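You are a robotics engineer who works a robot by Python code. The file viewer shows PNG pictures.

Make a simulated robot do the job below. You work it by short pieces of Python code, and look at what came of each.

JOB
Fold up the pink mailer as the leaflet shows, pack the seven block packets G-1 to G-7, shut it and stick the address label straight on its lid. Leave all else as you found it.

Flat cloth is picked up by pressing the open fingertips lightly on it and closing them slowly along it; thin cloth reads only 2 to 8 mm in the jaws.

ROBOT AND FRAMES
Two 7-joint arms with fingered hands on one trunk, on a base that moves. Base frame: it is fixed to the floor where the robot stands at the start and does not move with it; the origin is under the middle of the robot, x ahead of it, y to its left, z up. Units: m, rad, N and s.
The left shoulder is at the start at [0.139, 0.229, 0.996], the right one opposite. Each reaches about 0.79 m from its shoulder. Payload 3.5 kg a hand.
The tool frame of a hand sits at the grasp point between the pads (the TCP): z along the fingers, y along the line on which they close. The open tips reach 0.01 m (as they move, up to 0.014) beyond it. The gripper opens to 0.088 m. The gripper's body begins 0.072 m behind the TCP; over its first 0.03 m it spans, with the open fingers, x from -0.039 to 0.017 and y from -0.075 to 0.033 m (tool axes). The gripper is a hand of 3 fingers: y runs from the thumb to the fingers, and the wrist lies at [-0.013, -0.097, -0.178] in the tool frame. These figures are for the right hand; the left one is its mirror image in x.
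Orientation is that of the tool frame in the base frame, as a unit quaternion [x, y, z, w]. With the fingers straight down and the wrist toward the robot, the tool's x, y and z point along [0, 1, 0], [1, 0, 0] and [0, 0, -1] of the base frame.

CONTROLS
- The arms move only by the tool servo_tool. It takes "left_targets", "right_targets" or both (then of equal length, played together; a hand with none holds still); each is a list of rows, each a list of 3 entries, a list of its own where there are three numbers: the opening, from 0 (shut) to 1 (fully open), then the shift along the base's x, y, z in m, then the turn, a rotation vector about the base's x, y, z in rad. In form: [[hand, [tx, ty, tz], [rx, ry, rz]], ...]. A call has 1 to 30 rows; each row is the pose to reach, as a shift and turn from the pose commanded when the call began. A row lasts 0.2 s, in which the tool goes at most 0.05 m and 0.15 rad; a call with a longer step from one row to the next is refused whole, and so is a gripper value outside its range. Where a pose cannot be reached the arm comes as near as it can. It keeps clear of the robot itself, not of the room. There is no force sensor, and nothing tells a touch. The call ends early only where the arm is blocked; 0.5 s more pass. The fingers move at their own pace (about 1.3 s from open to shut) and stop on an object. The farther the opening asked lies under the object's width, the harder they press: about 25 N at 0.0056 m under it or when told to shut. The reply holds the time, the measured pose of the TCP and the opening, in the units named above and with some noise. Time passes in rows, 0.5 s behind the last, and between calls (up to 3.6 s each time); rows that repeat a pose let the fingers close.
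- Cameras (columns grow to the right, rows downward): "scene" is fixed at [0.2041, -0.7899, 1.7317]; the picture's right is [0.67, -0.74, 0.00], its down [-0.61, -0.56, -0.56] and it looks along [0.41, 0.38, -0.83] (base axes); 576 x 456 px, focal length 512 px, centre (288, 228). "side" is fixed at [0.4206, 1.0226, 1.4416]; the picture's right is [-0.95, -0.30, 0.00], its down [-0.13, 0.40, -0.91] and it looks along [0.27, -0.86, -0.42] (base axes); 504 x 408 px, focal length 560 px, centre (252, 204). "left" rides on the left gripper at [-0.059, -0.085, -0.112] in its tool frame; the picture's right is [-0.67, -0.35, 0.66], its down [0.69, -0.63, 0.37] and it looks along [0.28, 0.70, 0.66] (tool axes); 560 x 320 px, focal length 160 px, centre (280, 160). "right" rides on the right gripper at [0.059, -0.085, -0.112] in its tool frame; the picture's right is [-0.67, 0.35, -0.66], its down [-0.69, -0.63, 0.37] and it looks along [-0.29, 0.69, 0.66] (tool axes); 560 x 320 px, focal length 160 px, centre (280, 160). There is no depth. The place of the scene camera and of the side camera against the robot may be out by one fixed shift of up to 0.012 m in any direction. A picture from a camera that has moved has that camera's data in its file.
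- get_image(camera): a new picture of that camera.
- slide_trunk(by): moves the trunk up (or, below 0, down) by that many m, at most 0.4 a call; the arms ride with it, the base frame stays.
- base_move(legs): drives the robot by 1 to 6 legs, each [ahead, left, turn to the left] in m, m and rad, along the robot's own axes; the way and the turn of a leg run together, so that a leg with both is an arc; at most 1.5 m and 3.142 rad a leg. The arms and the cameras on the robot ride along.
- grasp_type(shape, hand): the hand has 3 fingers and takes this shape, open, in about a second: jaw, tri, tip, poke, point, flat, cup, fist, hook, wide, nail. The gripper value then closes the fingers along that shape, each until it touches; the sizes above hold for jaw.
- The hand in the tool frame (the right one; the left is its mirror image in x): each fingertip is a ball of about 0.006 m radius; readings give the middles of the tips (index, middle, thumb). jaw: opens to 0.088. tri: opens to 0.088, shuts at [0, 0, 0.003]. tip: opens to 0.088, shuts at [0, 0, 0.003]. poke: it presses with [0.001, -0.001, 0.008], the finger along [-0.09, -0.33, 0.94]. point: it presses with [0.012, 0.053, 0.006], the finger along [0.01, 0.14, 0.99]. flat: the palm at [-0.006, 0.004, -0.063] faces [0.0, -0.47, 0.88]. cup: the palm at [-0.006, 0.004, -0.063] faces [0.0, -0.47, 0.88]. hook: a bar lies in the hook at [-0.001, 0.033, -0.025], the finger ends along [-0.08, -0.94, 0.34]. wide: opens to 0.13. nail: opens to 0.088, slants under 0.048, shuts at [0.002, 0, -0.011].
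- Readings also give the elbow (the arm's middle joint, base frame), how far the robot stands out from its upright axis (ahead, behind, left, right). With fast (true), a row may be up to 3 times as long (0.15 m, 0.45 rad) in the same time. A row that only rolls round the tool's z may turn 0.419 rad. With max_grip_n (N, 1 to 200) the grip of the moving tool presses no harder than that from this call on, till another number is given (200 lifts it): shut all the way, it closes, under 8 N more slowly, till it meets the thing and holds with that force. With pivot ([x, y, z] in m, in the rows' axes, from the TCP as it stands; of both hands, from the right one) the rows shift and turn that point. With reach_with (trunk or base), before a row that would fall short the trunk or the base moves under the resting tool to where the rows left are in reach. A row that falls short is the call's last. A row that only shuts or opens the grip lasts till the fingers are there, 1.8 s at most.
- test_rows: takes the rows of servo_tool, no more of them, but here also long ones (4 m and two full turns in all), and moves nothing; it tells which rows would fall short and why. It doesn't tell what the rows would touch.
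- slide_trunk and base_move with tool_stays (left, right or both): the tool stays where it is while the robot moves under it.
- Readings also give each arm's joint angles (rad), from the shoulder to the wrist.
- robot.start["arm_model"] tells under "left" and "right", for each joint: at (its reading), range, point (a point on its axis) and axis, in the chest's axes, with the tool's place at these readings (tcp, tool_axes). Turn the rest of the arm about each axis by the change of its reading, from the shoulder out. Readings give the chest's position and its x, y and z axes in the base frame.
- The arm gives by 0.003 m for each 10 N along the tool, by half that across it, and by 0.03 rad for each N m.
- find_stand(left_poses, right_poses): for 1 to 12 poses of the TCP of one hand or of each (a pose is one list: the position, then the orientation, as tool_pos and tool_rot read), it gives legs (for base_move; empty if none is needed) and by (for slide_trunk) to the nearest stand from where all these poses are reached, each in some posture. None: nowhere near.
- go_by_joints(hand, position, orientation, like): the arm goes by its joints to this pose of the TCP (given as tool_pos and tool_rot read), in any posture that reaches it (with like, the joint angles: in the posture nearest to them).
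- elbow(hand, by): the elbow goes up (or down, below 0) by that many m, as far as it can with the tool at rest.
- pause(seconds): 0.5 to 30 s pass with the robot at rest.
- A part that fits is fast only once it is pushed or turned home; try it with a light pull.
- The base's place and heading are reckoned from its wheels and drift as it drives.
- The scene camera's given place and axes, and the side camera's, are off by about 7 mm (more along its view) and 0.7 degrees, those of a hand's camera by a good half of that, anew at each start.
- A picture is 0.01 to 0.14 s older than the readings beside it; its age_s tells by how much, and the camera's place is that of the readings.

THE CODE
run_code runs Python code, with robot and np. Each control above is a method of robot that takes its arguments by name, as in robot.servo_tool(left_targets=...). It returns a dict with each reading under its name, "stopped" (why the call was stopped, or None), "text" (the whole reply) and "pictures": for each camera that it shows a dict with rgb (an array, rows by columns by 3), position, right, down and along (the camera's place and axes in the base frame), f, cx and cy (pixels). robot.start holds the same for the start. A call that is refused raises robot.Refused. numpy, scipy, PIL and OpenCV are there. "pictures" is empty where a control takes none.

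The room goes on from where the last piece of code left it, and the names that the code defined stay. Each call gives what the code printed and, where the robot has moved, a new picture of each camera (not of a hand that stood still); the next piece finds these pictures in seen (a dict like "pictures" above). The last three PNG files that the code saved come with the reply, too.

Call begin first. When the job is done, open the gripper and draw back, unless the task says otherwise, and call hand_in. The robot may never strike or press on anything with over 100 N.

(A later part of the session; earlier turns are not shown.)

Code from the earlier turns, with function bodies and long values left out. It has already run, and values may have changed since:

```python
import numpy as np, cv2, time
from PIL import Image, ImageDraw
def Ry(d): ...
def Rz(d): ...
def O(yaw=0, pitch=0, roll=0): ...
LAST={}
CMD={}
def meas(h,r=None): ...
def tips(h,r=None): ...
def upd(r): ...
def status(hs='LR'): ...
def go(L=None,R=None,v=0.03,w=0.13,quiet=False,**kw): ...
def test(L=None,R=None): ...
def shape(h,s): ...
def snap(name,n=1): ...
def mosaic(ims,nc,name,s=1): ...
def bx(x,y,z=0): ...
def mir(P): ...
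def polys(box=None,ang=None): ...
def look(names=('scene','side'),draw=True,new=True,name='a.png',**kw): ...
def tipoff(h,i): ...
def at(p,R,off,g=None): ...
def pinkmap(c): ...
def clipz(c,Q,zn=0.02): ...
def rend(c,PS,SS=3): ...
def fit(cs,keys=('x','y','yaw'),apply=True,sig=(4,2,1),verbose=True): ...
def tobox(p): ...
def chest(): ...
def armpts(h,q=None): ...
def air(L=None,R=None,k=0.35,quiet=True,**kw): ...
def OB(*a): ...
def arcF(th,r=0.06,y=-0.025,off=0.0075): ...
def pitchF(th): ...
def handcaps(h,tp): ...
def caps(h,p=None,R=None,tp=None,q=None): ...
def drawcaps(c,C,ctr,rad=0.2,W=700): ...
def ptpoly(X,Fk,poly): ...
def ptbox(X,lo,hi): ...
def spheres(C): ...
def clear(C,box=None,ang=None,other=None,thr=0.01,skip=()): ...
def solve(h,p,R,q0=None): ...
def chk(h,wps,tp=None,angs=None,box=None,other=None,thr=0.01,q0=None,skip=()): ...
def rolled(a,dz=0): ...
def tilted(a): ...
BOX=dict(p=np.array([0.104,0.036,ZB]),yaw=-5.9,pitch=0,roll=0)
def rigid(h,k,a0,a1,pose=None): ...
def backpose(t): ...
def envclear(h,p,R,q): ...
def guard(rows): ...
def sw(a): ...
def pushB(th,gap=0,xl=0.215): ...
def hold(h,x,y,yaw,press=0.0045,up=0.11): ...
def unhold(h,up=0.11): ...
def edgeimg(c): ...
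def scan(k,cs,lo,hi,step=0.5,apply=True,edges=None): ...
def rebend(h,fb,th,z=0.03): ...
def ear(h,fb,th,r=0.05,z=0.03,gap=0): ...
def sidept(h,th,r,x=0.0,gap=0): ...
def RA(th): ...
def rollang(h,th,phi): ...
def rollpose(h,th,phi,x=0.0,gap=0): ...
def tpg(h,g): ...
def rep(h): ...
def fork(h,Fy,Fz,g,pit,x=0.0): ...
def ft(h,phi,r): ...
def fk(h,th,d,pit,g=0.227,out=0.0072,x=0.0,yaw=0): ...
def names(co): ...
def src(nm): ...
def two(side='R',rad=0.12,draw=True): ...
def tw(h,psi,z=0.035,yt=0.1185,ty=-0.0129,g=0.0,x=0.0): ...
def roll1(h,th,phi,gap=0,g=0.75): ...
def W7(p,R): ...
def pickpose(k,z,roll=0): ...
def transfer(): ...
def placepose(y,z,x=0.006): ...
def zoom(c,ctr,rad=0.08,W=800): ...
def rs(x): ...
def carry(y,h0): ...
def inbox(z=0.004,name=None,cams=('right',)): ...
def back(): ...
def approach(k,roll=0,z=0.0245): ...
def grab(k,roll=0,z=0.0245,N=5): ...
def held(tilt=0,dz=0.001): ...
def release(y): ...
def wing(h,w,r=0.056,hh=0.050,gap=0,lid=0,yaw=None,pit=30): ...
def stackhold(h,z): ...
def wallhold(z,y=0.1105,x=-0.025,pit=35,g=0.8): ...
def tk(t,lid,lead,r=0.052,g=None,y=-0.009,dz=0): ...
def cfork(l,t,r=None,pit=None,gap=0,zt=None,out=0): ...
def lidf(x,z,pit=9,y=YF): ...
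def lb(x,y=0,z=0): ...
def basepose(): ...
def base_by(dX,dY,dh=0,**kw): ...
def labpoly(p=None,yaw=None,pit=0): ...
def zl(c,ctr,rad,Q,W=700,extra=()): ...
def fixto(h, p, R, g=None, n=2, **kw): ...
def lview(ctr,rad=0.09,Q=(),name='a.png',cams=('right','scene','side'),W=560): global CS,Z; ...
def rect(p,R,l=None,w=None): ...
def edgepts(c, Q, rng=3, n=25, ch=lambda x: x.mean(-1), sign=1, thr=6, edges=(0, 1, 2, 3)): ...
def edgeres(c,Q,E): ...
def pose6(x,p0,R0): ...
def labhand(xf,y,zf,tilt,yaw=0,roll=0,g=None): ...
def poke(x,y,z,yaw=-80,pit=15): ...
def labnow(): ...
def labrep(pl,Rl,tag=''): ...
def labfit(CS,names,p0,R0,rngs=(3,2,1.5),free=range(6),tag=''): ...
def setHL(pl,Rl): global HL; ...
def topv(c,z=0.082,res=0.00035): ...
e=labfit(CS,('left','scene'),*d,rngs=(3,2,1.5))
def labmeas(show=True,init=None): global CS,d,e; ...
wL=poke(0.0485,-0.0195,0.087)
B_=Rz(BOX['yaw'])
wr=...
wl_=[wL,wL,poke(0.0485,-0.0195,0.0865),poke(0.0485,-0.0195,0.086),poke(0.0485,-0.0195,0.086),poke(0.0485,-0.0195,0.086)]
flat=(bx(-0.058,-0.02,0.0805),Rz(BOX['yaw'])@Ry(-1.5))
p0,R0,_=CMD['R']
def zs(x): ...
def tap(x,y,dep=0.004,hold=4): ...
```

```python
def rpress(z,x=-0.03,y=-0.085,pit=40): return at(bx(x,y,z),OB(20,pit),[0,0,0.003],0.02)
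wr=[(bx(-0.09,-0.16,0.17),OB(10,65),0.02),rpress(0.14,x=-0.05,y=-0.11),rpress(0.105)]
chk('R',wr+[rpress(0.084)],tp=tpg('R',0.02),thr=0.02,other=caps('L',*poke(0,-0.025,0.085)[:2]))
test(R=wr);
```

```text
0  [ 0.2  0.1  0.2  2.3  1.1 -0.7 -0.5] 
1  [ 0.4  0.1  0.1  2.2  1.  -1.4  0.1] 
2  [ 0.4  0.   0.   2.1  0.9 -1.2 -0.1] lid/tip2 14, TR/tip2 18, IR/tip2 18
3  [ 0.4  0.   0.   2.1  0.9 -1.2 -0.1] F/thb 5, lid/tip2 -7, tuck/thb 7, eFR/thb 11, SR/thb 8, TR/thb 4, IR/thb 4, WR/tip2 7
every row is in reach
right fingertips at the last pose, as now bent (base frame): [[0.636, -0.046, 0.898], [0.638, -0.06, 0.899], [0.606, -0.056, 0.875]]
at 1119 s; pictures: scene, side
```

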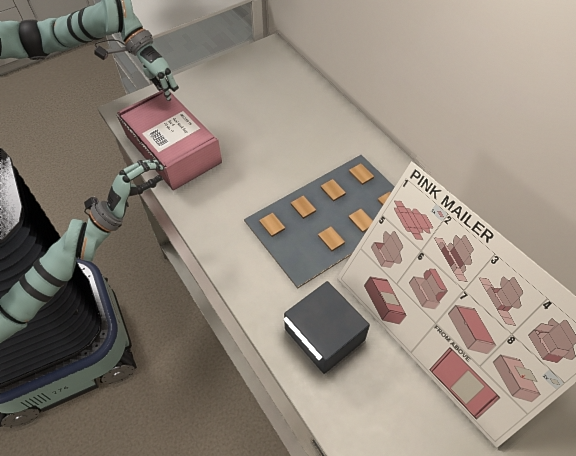

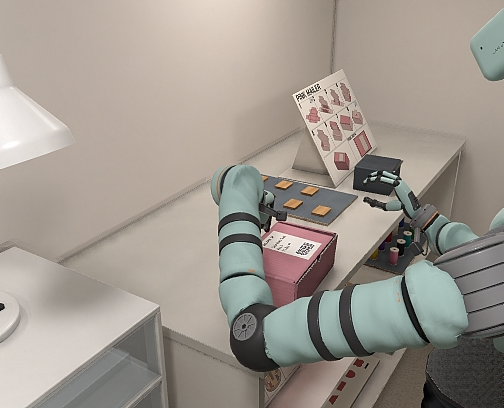

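```python
air(R=[(bx(-0.09,-0.16,0.17),OB(10,65),0.05),rpress(0.14,x=-0.04,y=-0.11,pit=30),rpress(0.105,x=-0.01,pit=22)])
go(R=[rpress(0.093,x=-0.01,pit=22),rpress(0.084,x=-0.01,pit=22)],v=0.003)
print(tobox(tips('R')).round(4).tolist())
go(L=[poke(0.0,-0.008,0.10)],v=0.02,quiet=True)
go(L=[poke(0.0,-0.008,0.088),poke(0.0,-0.008,0.083)],v=0.003)
labmeas(False,e)
go(L=[poke(0.0,-0.022,0.083)],v=0.002)
labmeas(True,e)
```

```text
R p [ 0.1007 -0.0633  0.0958] err mm [-1.  -2.2  2.7] deg [ 0.1 -0.3 -0.2] w 0.0014 q [ 0.62  0.28 -0.13  2.    0.94 -1.51  0.39] elb [-0.26 -0.21  0.05]
[[-0.0066, -0.0795, 0.0893], [-0.0029, -0.0926, 0.0896], [-0.0152, -0.0903, 0.0856]]
L p [0.1069 0.018  0.0941] err mm [-1.2 -0.5  2.7] deg [-0.1 -0.2 -0.2] w 0.0 q [ 1.03  0.44 -0.55  1.59  1.48 -1.31  0.07] elb [-0.08  0.38  0.14]
('left', 'scene', 'side')[74, 58, 67] med 0.11 far [ 56.3 -20.7  82.5] near [-58.6 -20.2  78.2] yaw,tilt,roll [-0.2 -2.2 -0.5]
('left', 'scene')[74, 59] med 0.01 far [ 56.3 -20.8  82.5] near [-58.6 -20.3  77.9] yaw,tilt,roll [-0.2 -2.3 -0.5]
('left',)[74] med 0.03 far [ 56.  -19.8  83.1] near [-58.9 -19.3  79. ] yaw,tilt,roll [-0.3 -2.1 -0. ]
[[-0.0585, 0.0179, 0.0776], [-0.0588, -0.0586, 0.0783], [0.0562, -0.059, 0.0828], [0.0565, 0.0175, 0.0822]] Ltip [-0.0009 -0.0081  0.0854]
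L p [0.1076 0.0059 0.0936] err mm [-1.7  1.4  2.2] deg [ 0.1 -0.1 -0.1] w 0.0 q [ 1.06  0.41 -0.56  1.56  1.46 -1.31  0.07] elb [-0.08  0.36  0.15]
('left', 'scene', 'side')[78, 52, 45] med 0.19 far [ 56.2 -19.6  81.4] near [-58.8 -19.2  76.8] yaw,tilt,roll [-0.2 -2.3 -0.3]
('left', 'scene')[78, 52] med 0.10 far [ 56.2 -19.7  81.4] near [-58.7 -19.3  76.7] yaw,tilt,roll [-0.2 -2.4 -0.3]
('left',)[78] med 0.02 far [ 56.  -19.5  81.4] near [-59.  -18.8  77.3] yaw,tilt,roll [-0.3 -2.  -0. ]
[[-0.0586, 0.0189, 0.0765], [-0.0589, -0.0576, 0.0768], [0.0561, -0.0579, 0.0816], [0.0563, 0.0186, 0.0812]] Ltip [-0.0026 -0.0177  0.0866]
at 1129 s; pictures: scene, right, left, side, a.png
```

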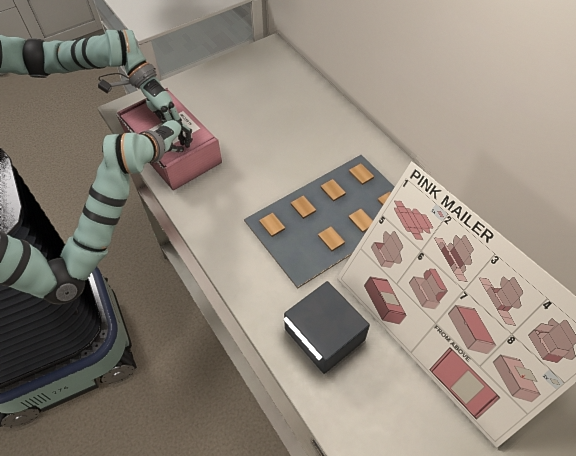

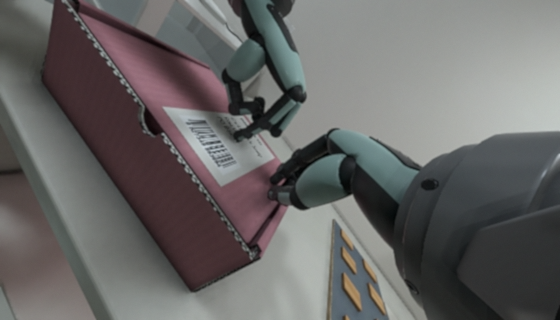

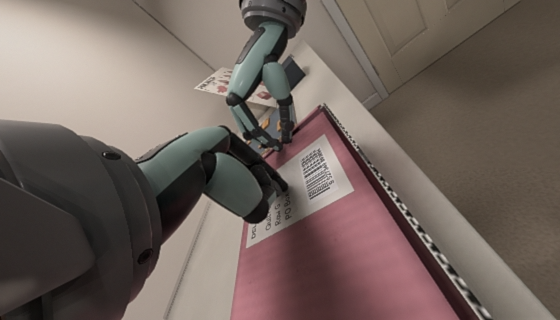

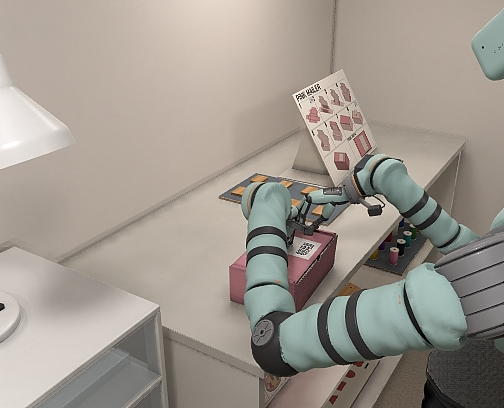

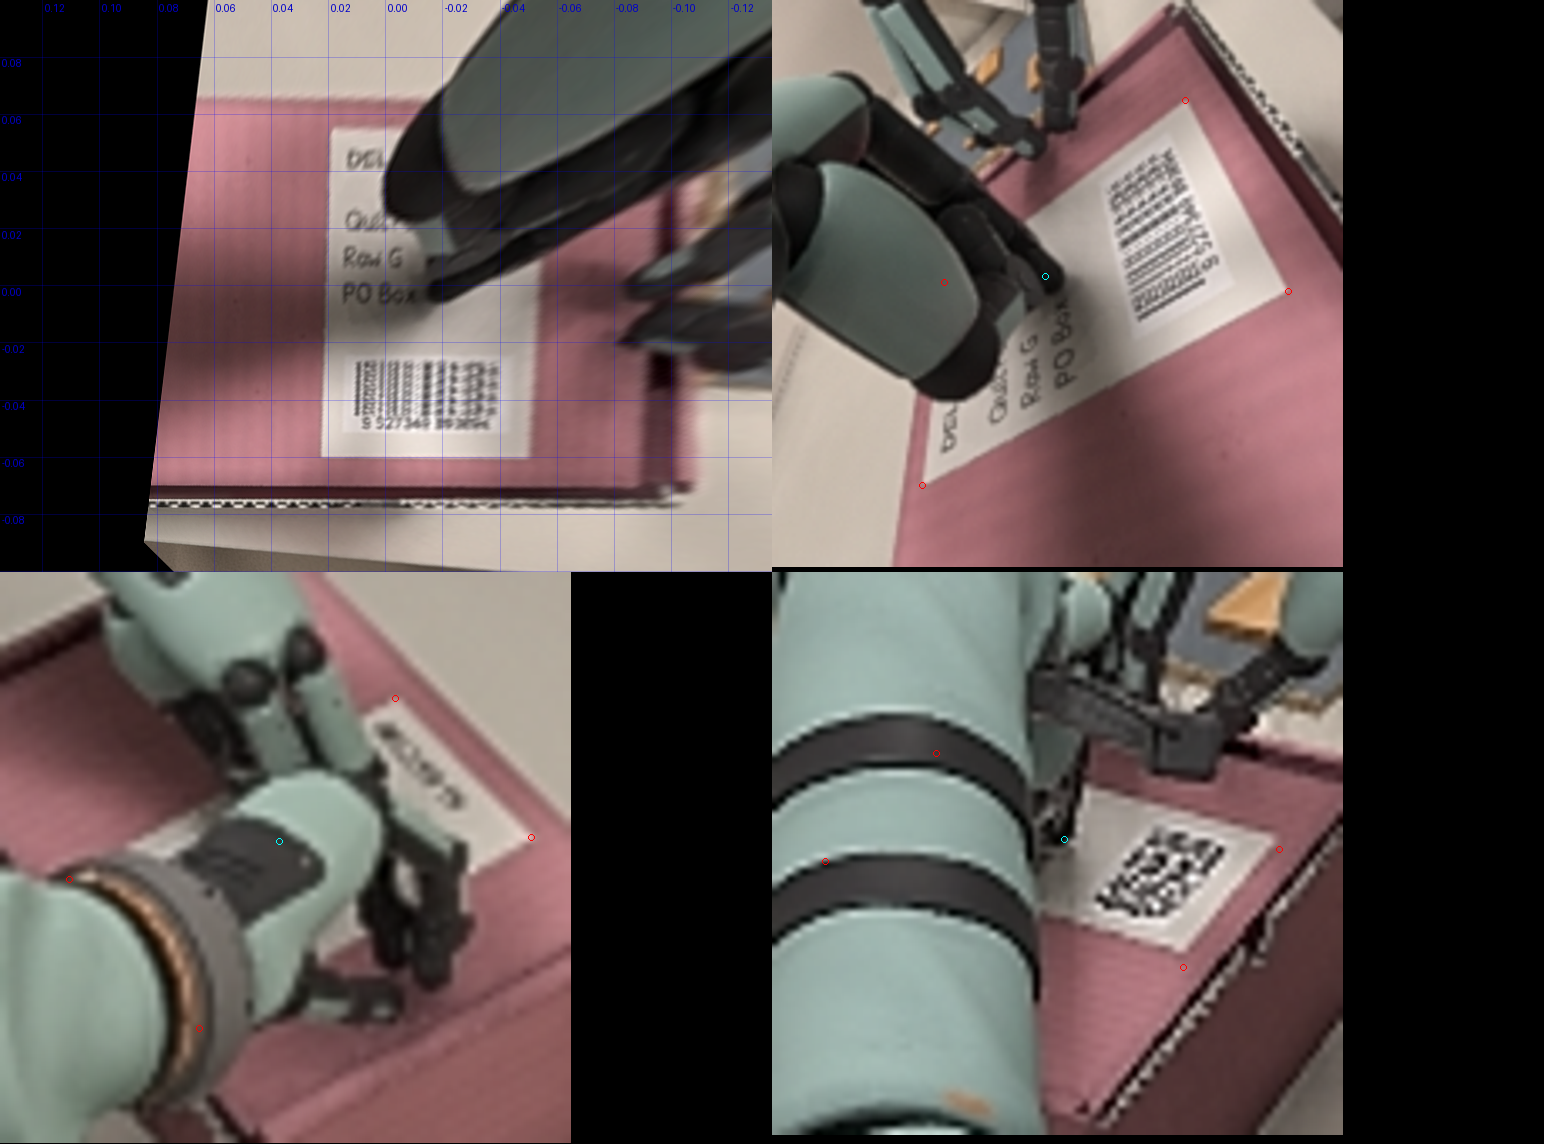

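```python
go(L=[poke(0.0,-0.021,0.10),poke(0.0,0.0,0.14)],R=[rpress(0.105,x=-0.01,pit=22),rpress(0.15,x=-0.02,y=-0.10,pit=22)],v=0.008,quiet=True)
air(L=[poke(-0.09,0.21,0.24,yaw=-60,pit=20)],R=[(np.array([-0.02,-0.20,0.25]),O(5,20),1.0)],quiet=False)
shape('L','jaw')
upd(robot.pause(seconds=5))
sc=snap('scene',5);sd=snap('side',5);CS={'scene':sc,'side':sd}
fit([sc,sd],('x','y','yaw'),apply=False)
labfit(CS,('scene','side'),*e)
s0=robot.start['pictures']
mosaic([Image.fromarray(x).resize((864,int(864*x.shape[0]/x.shape[1])),Image.BICUBIC) for x in (s0['scene']['rgb'],sc['rgb'],s0['side']['rgb'],sd['rgb'])],2,'a.png')
mosaic([zoom(sc,bx(0,0,0.05),0.16,760)[0],zoom(sd,bx(0,0,0.05),0.16,760)[0],topv(sc,0.080)],2,'b.png')
print(LAST['left_grip_width'],LAST['right_grip_width'])
```

```text
L p [-0.0007  0.2287  0.2505] err mm [-0.5 -0.3  2.2] deg [-0.1 -0.1 -0.2] w 0.0 q [ 0.68  1.16  0.04  2.42  1.81 -1.43  0.72] elb [-0.16  0.58  0.22]
R p [-0.0214 -0.1985  0.2506] err mm [-1.4  1.5  0.6] deg [ 0.  -0.1  0. ] w 0.081 q [ 0.68  0.79  0.25  2.46  1.66 -2.24  1.28] elb [-0.27 -0.34  0.14]
L jaw [[-0.0037, 0.0437, 0.0045], [0.0092, 0.0444, 0.0039], [-0.0008, -0.0468, 0.0018]] None
fit [0.1081 0.0245 0.0063] {'yaw': 4.8, 'pitch': 0.0, 'roll': 0.0} {} rms 0.112
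('scene', 'side')[88, 39] med 0.11 far [ 56.7 -20.8  81.6] near [-58.3 -21.7  80.2] yaw,tilt,roll [ 0.4 -0.7  0.2]
0.0809 0.0803
at 1141 s; pictures: scene, right, left, side, a.png, b.png
```

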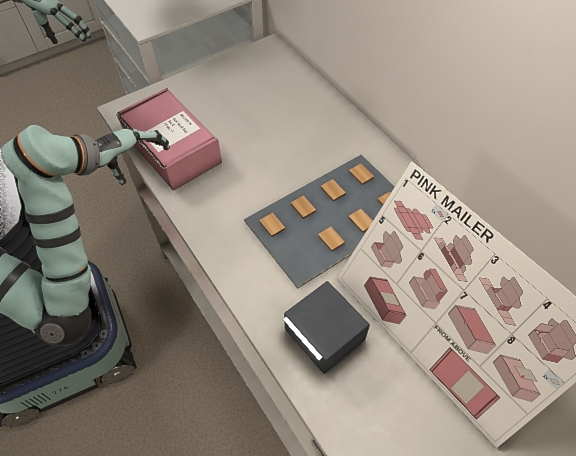

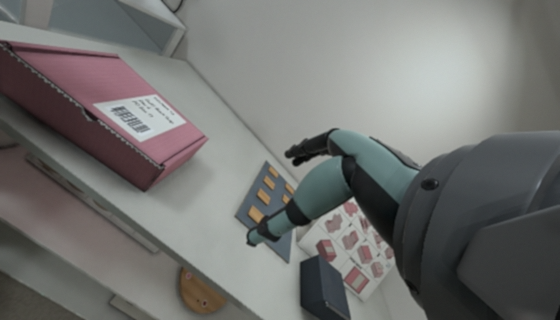

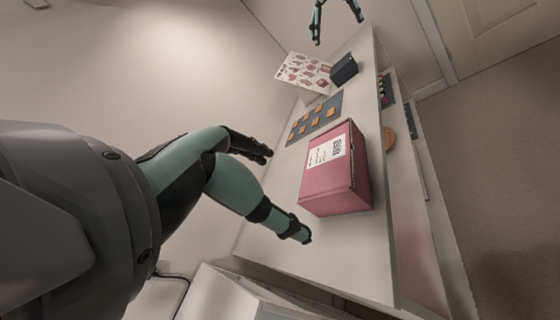

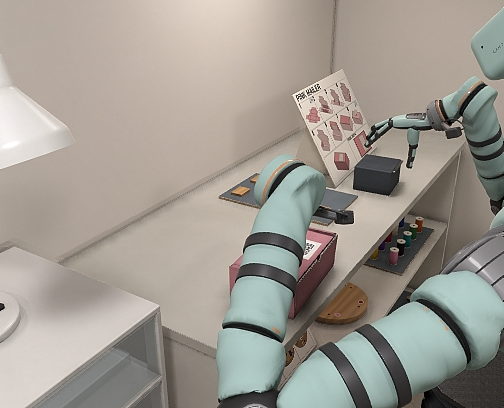

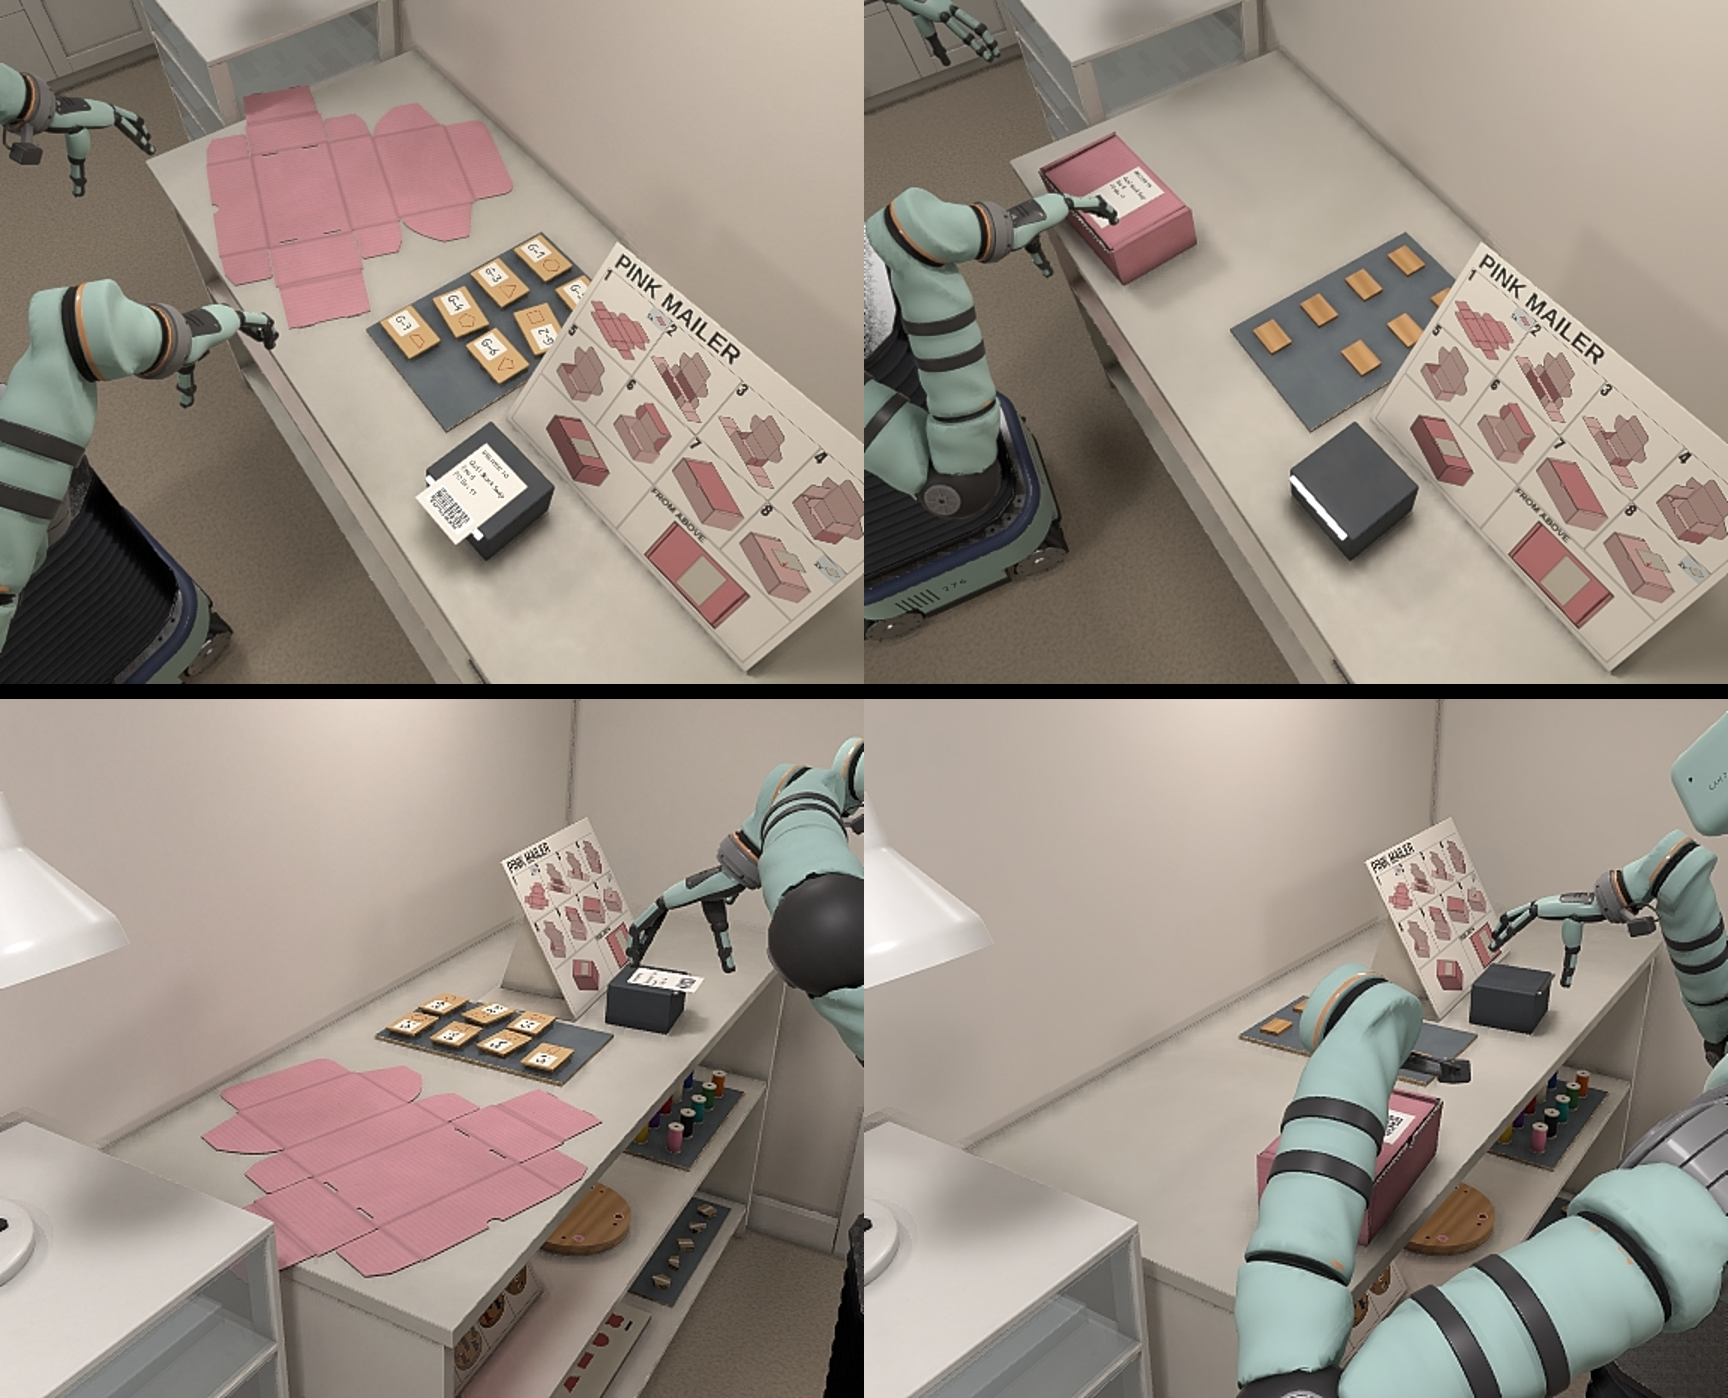

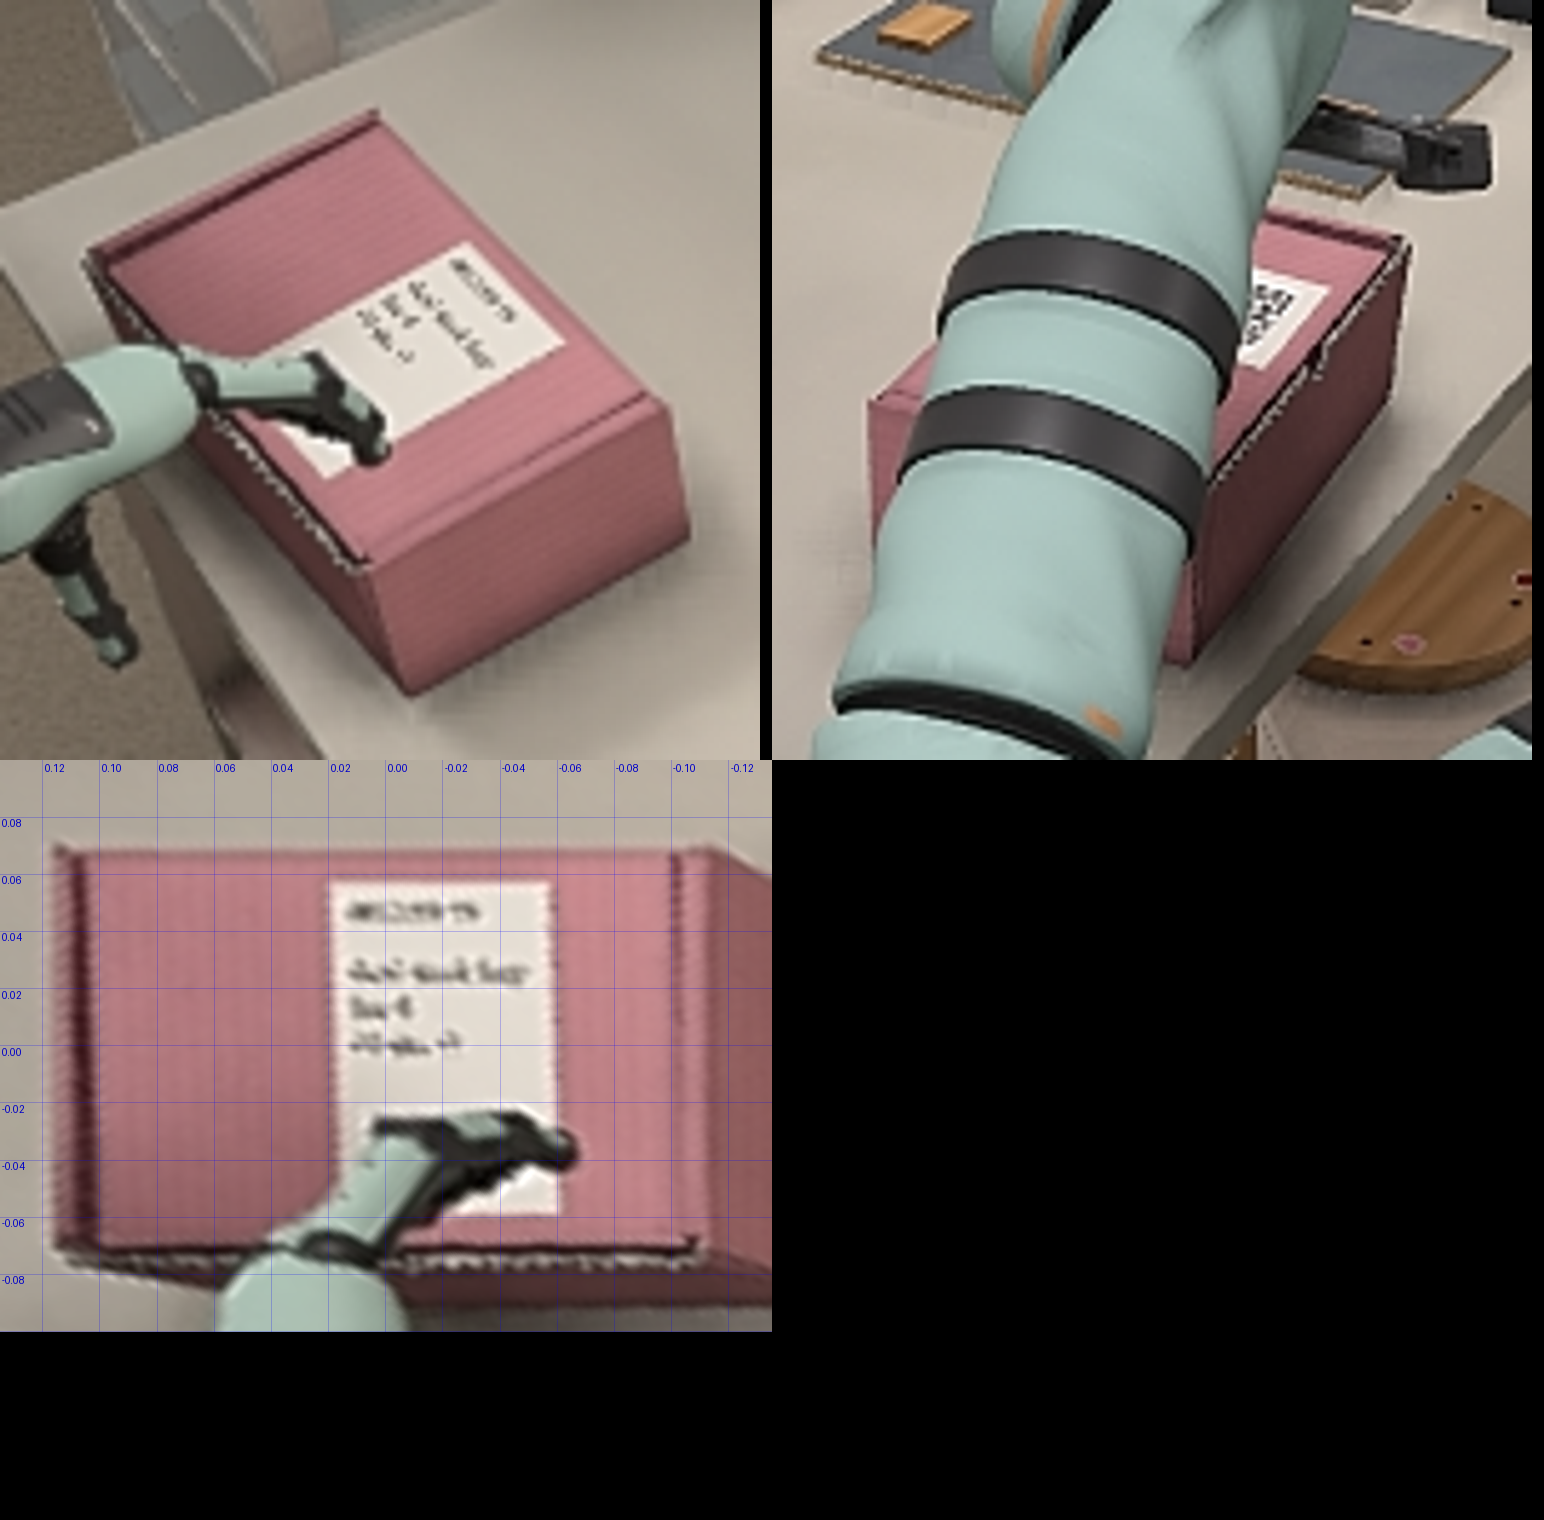

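```python
base_by(-0.11,-0.05)
upd(robot.pause(seconds=5))
sc=snap('scene',5);sd=snap('side',5);cl=snap('left',3);cr=snap('right',3);CS={'scene':sc,'side':sd}
fit([sc,sd],('x','y','yaw'),apply=False)
labfit(CS,('scene',),*e,free=(0,1,5))
mosaic([zoom(c,bx(0,0,0.05),0.16,700)[0] for c in (sc,sd,cl,cr)],2,'a.png');status()
```

```text
None (array([-0.5551,  0.0722]), np.float64(-8.059945569128272))
fit [0.1084 0.0245 0.0063] {'yaw': 4.6, 'pitch': 0.0, 'roll': 0.0} {} rms 0.124
('scene',)[100] med 0.10 far [ 56.8 -19.7  81.4] near [-58.1 -19.5  76.7] yaw,tilt,roll [-0.1 -2.4 -0.3]
L p [-0.111   0.1824  0.2491] err mm [-0.3  0.   0.3] deg [0. 0. 0.] w 0.0809 q [ 0.68  1.16  0.03  2.42  1.81 -1.43  0.72] elb [-0.28  0.54  0.22]
R p [-0.1335 -0.2477  0.2502] err mm [-0.2  0.   0.3] deg [0. 0. 0.] w 0.0803 q [ 0.68  0.79  0.25  2.46  1.66 -2.24  1.28] elb [-0.38 -0.39  0.14]
at 1153 s; pictures: scene, right, left, side, a.png
```

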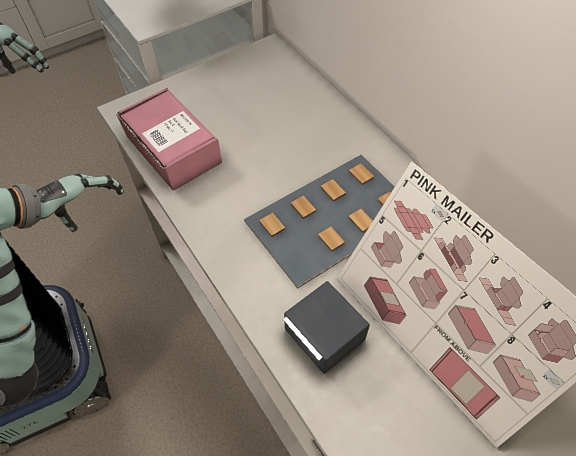

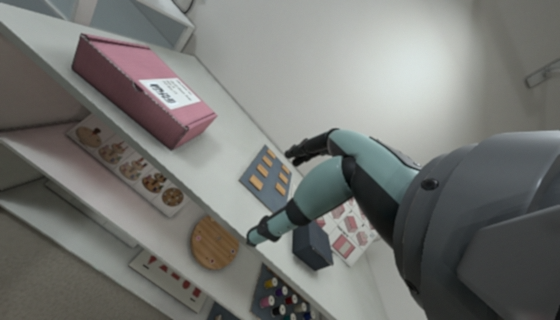

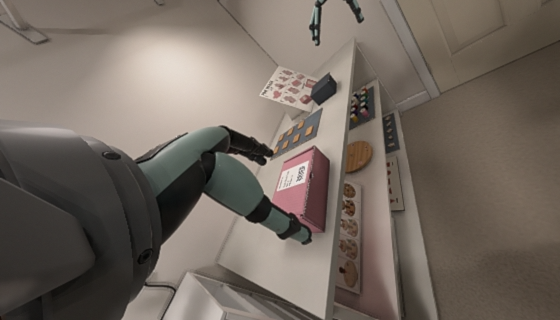

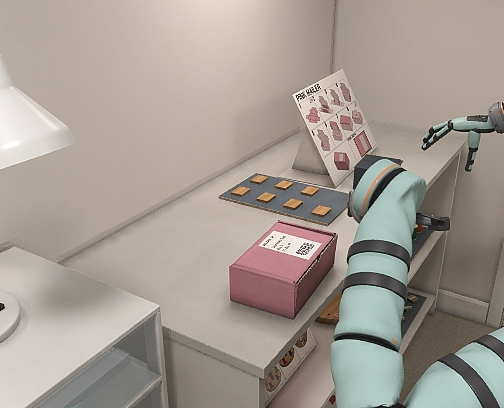

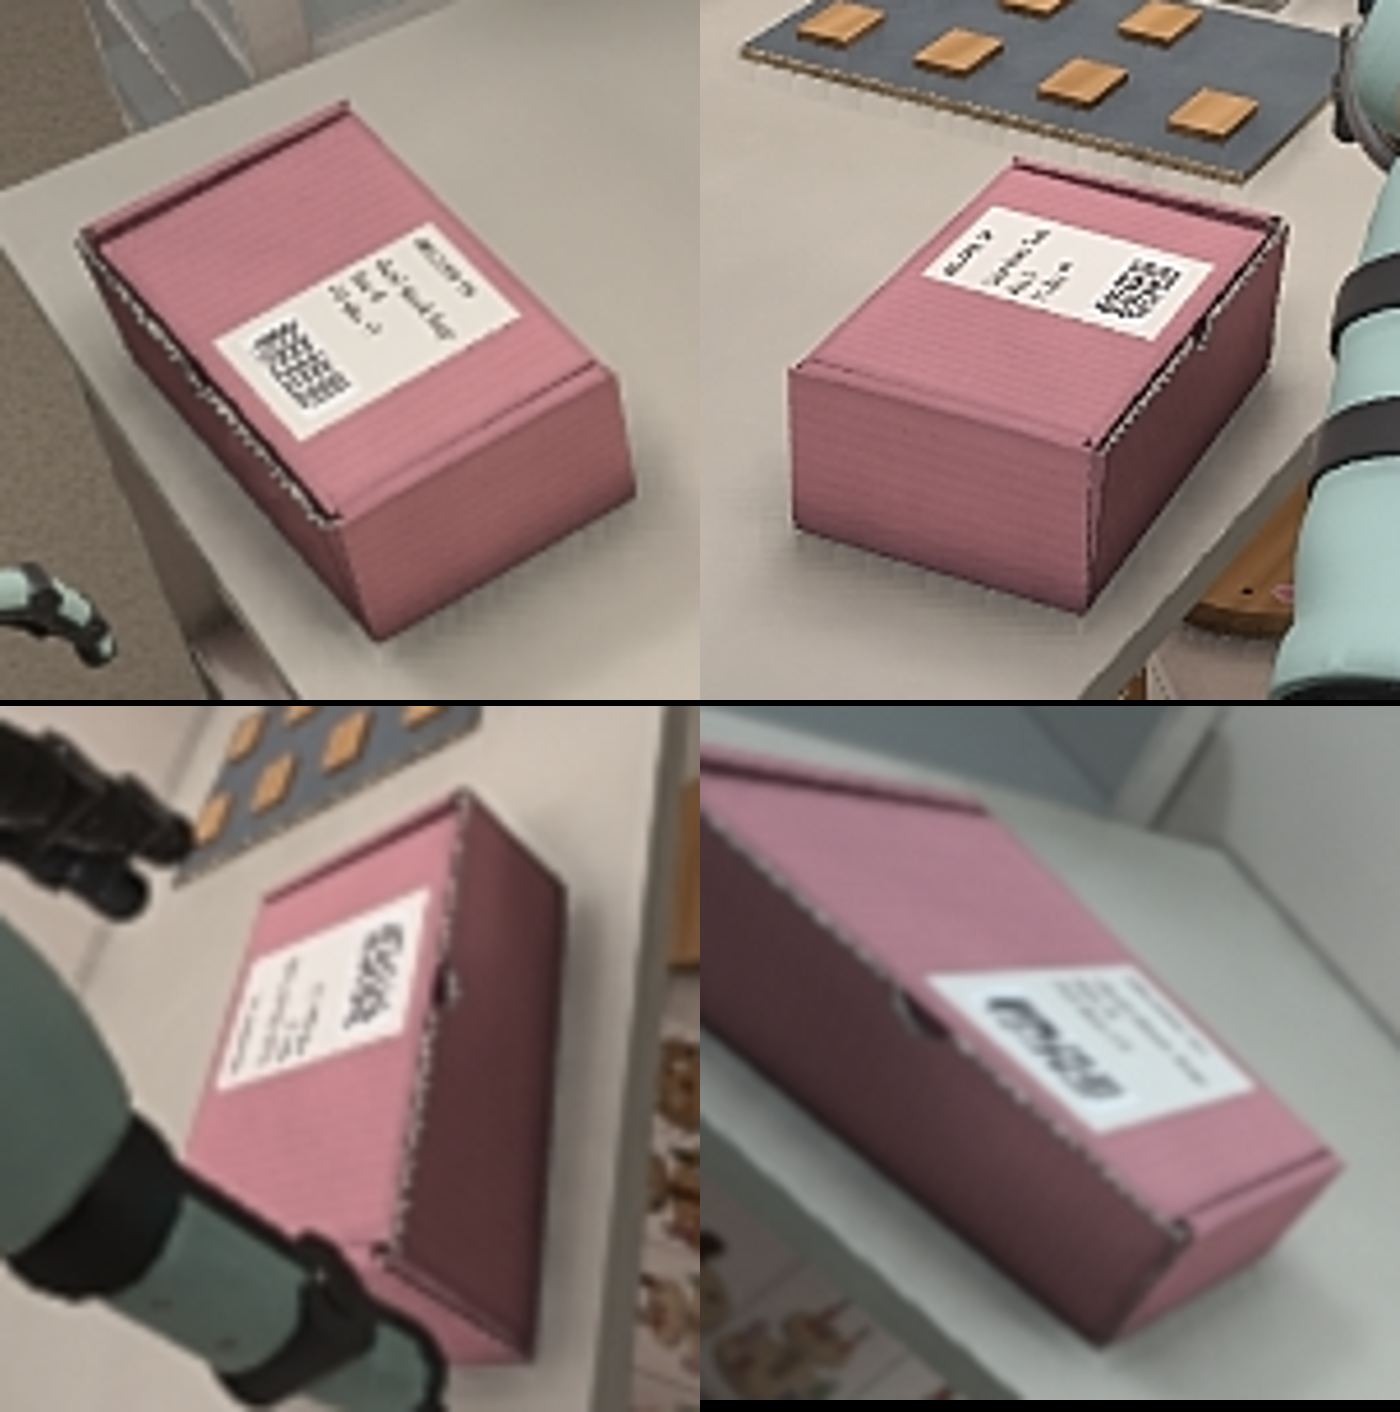

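Request:
hand_in()

```text
Handed in.
```

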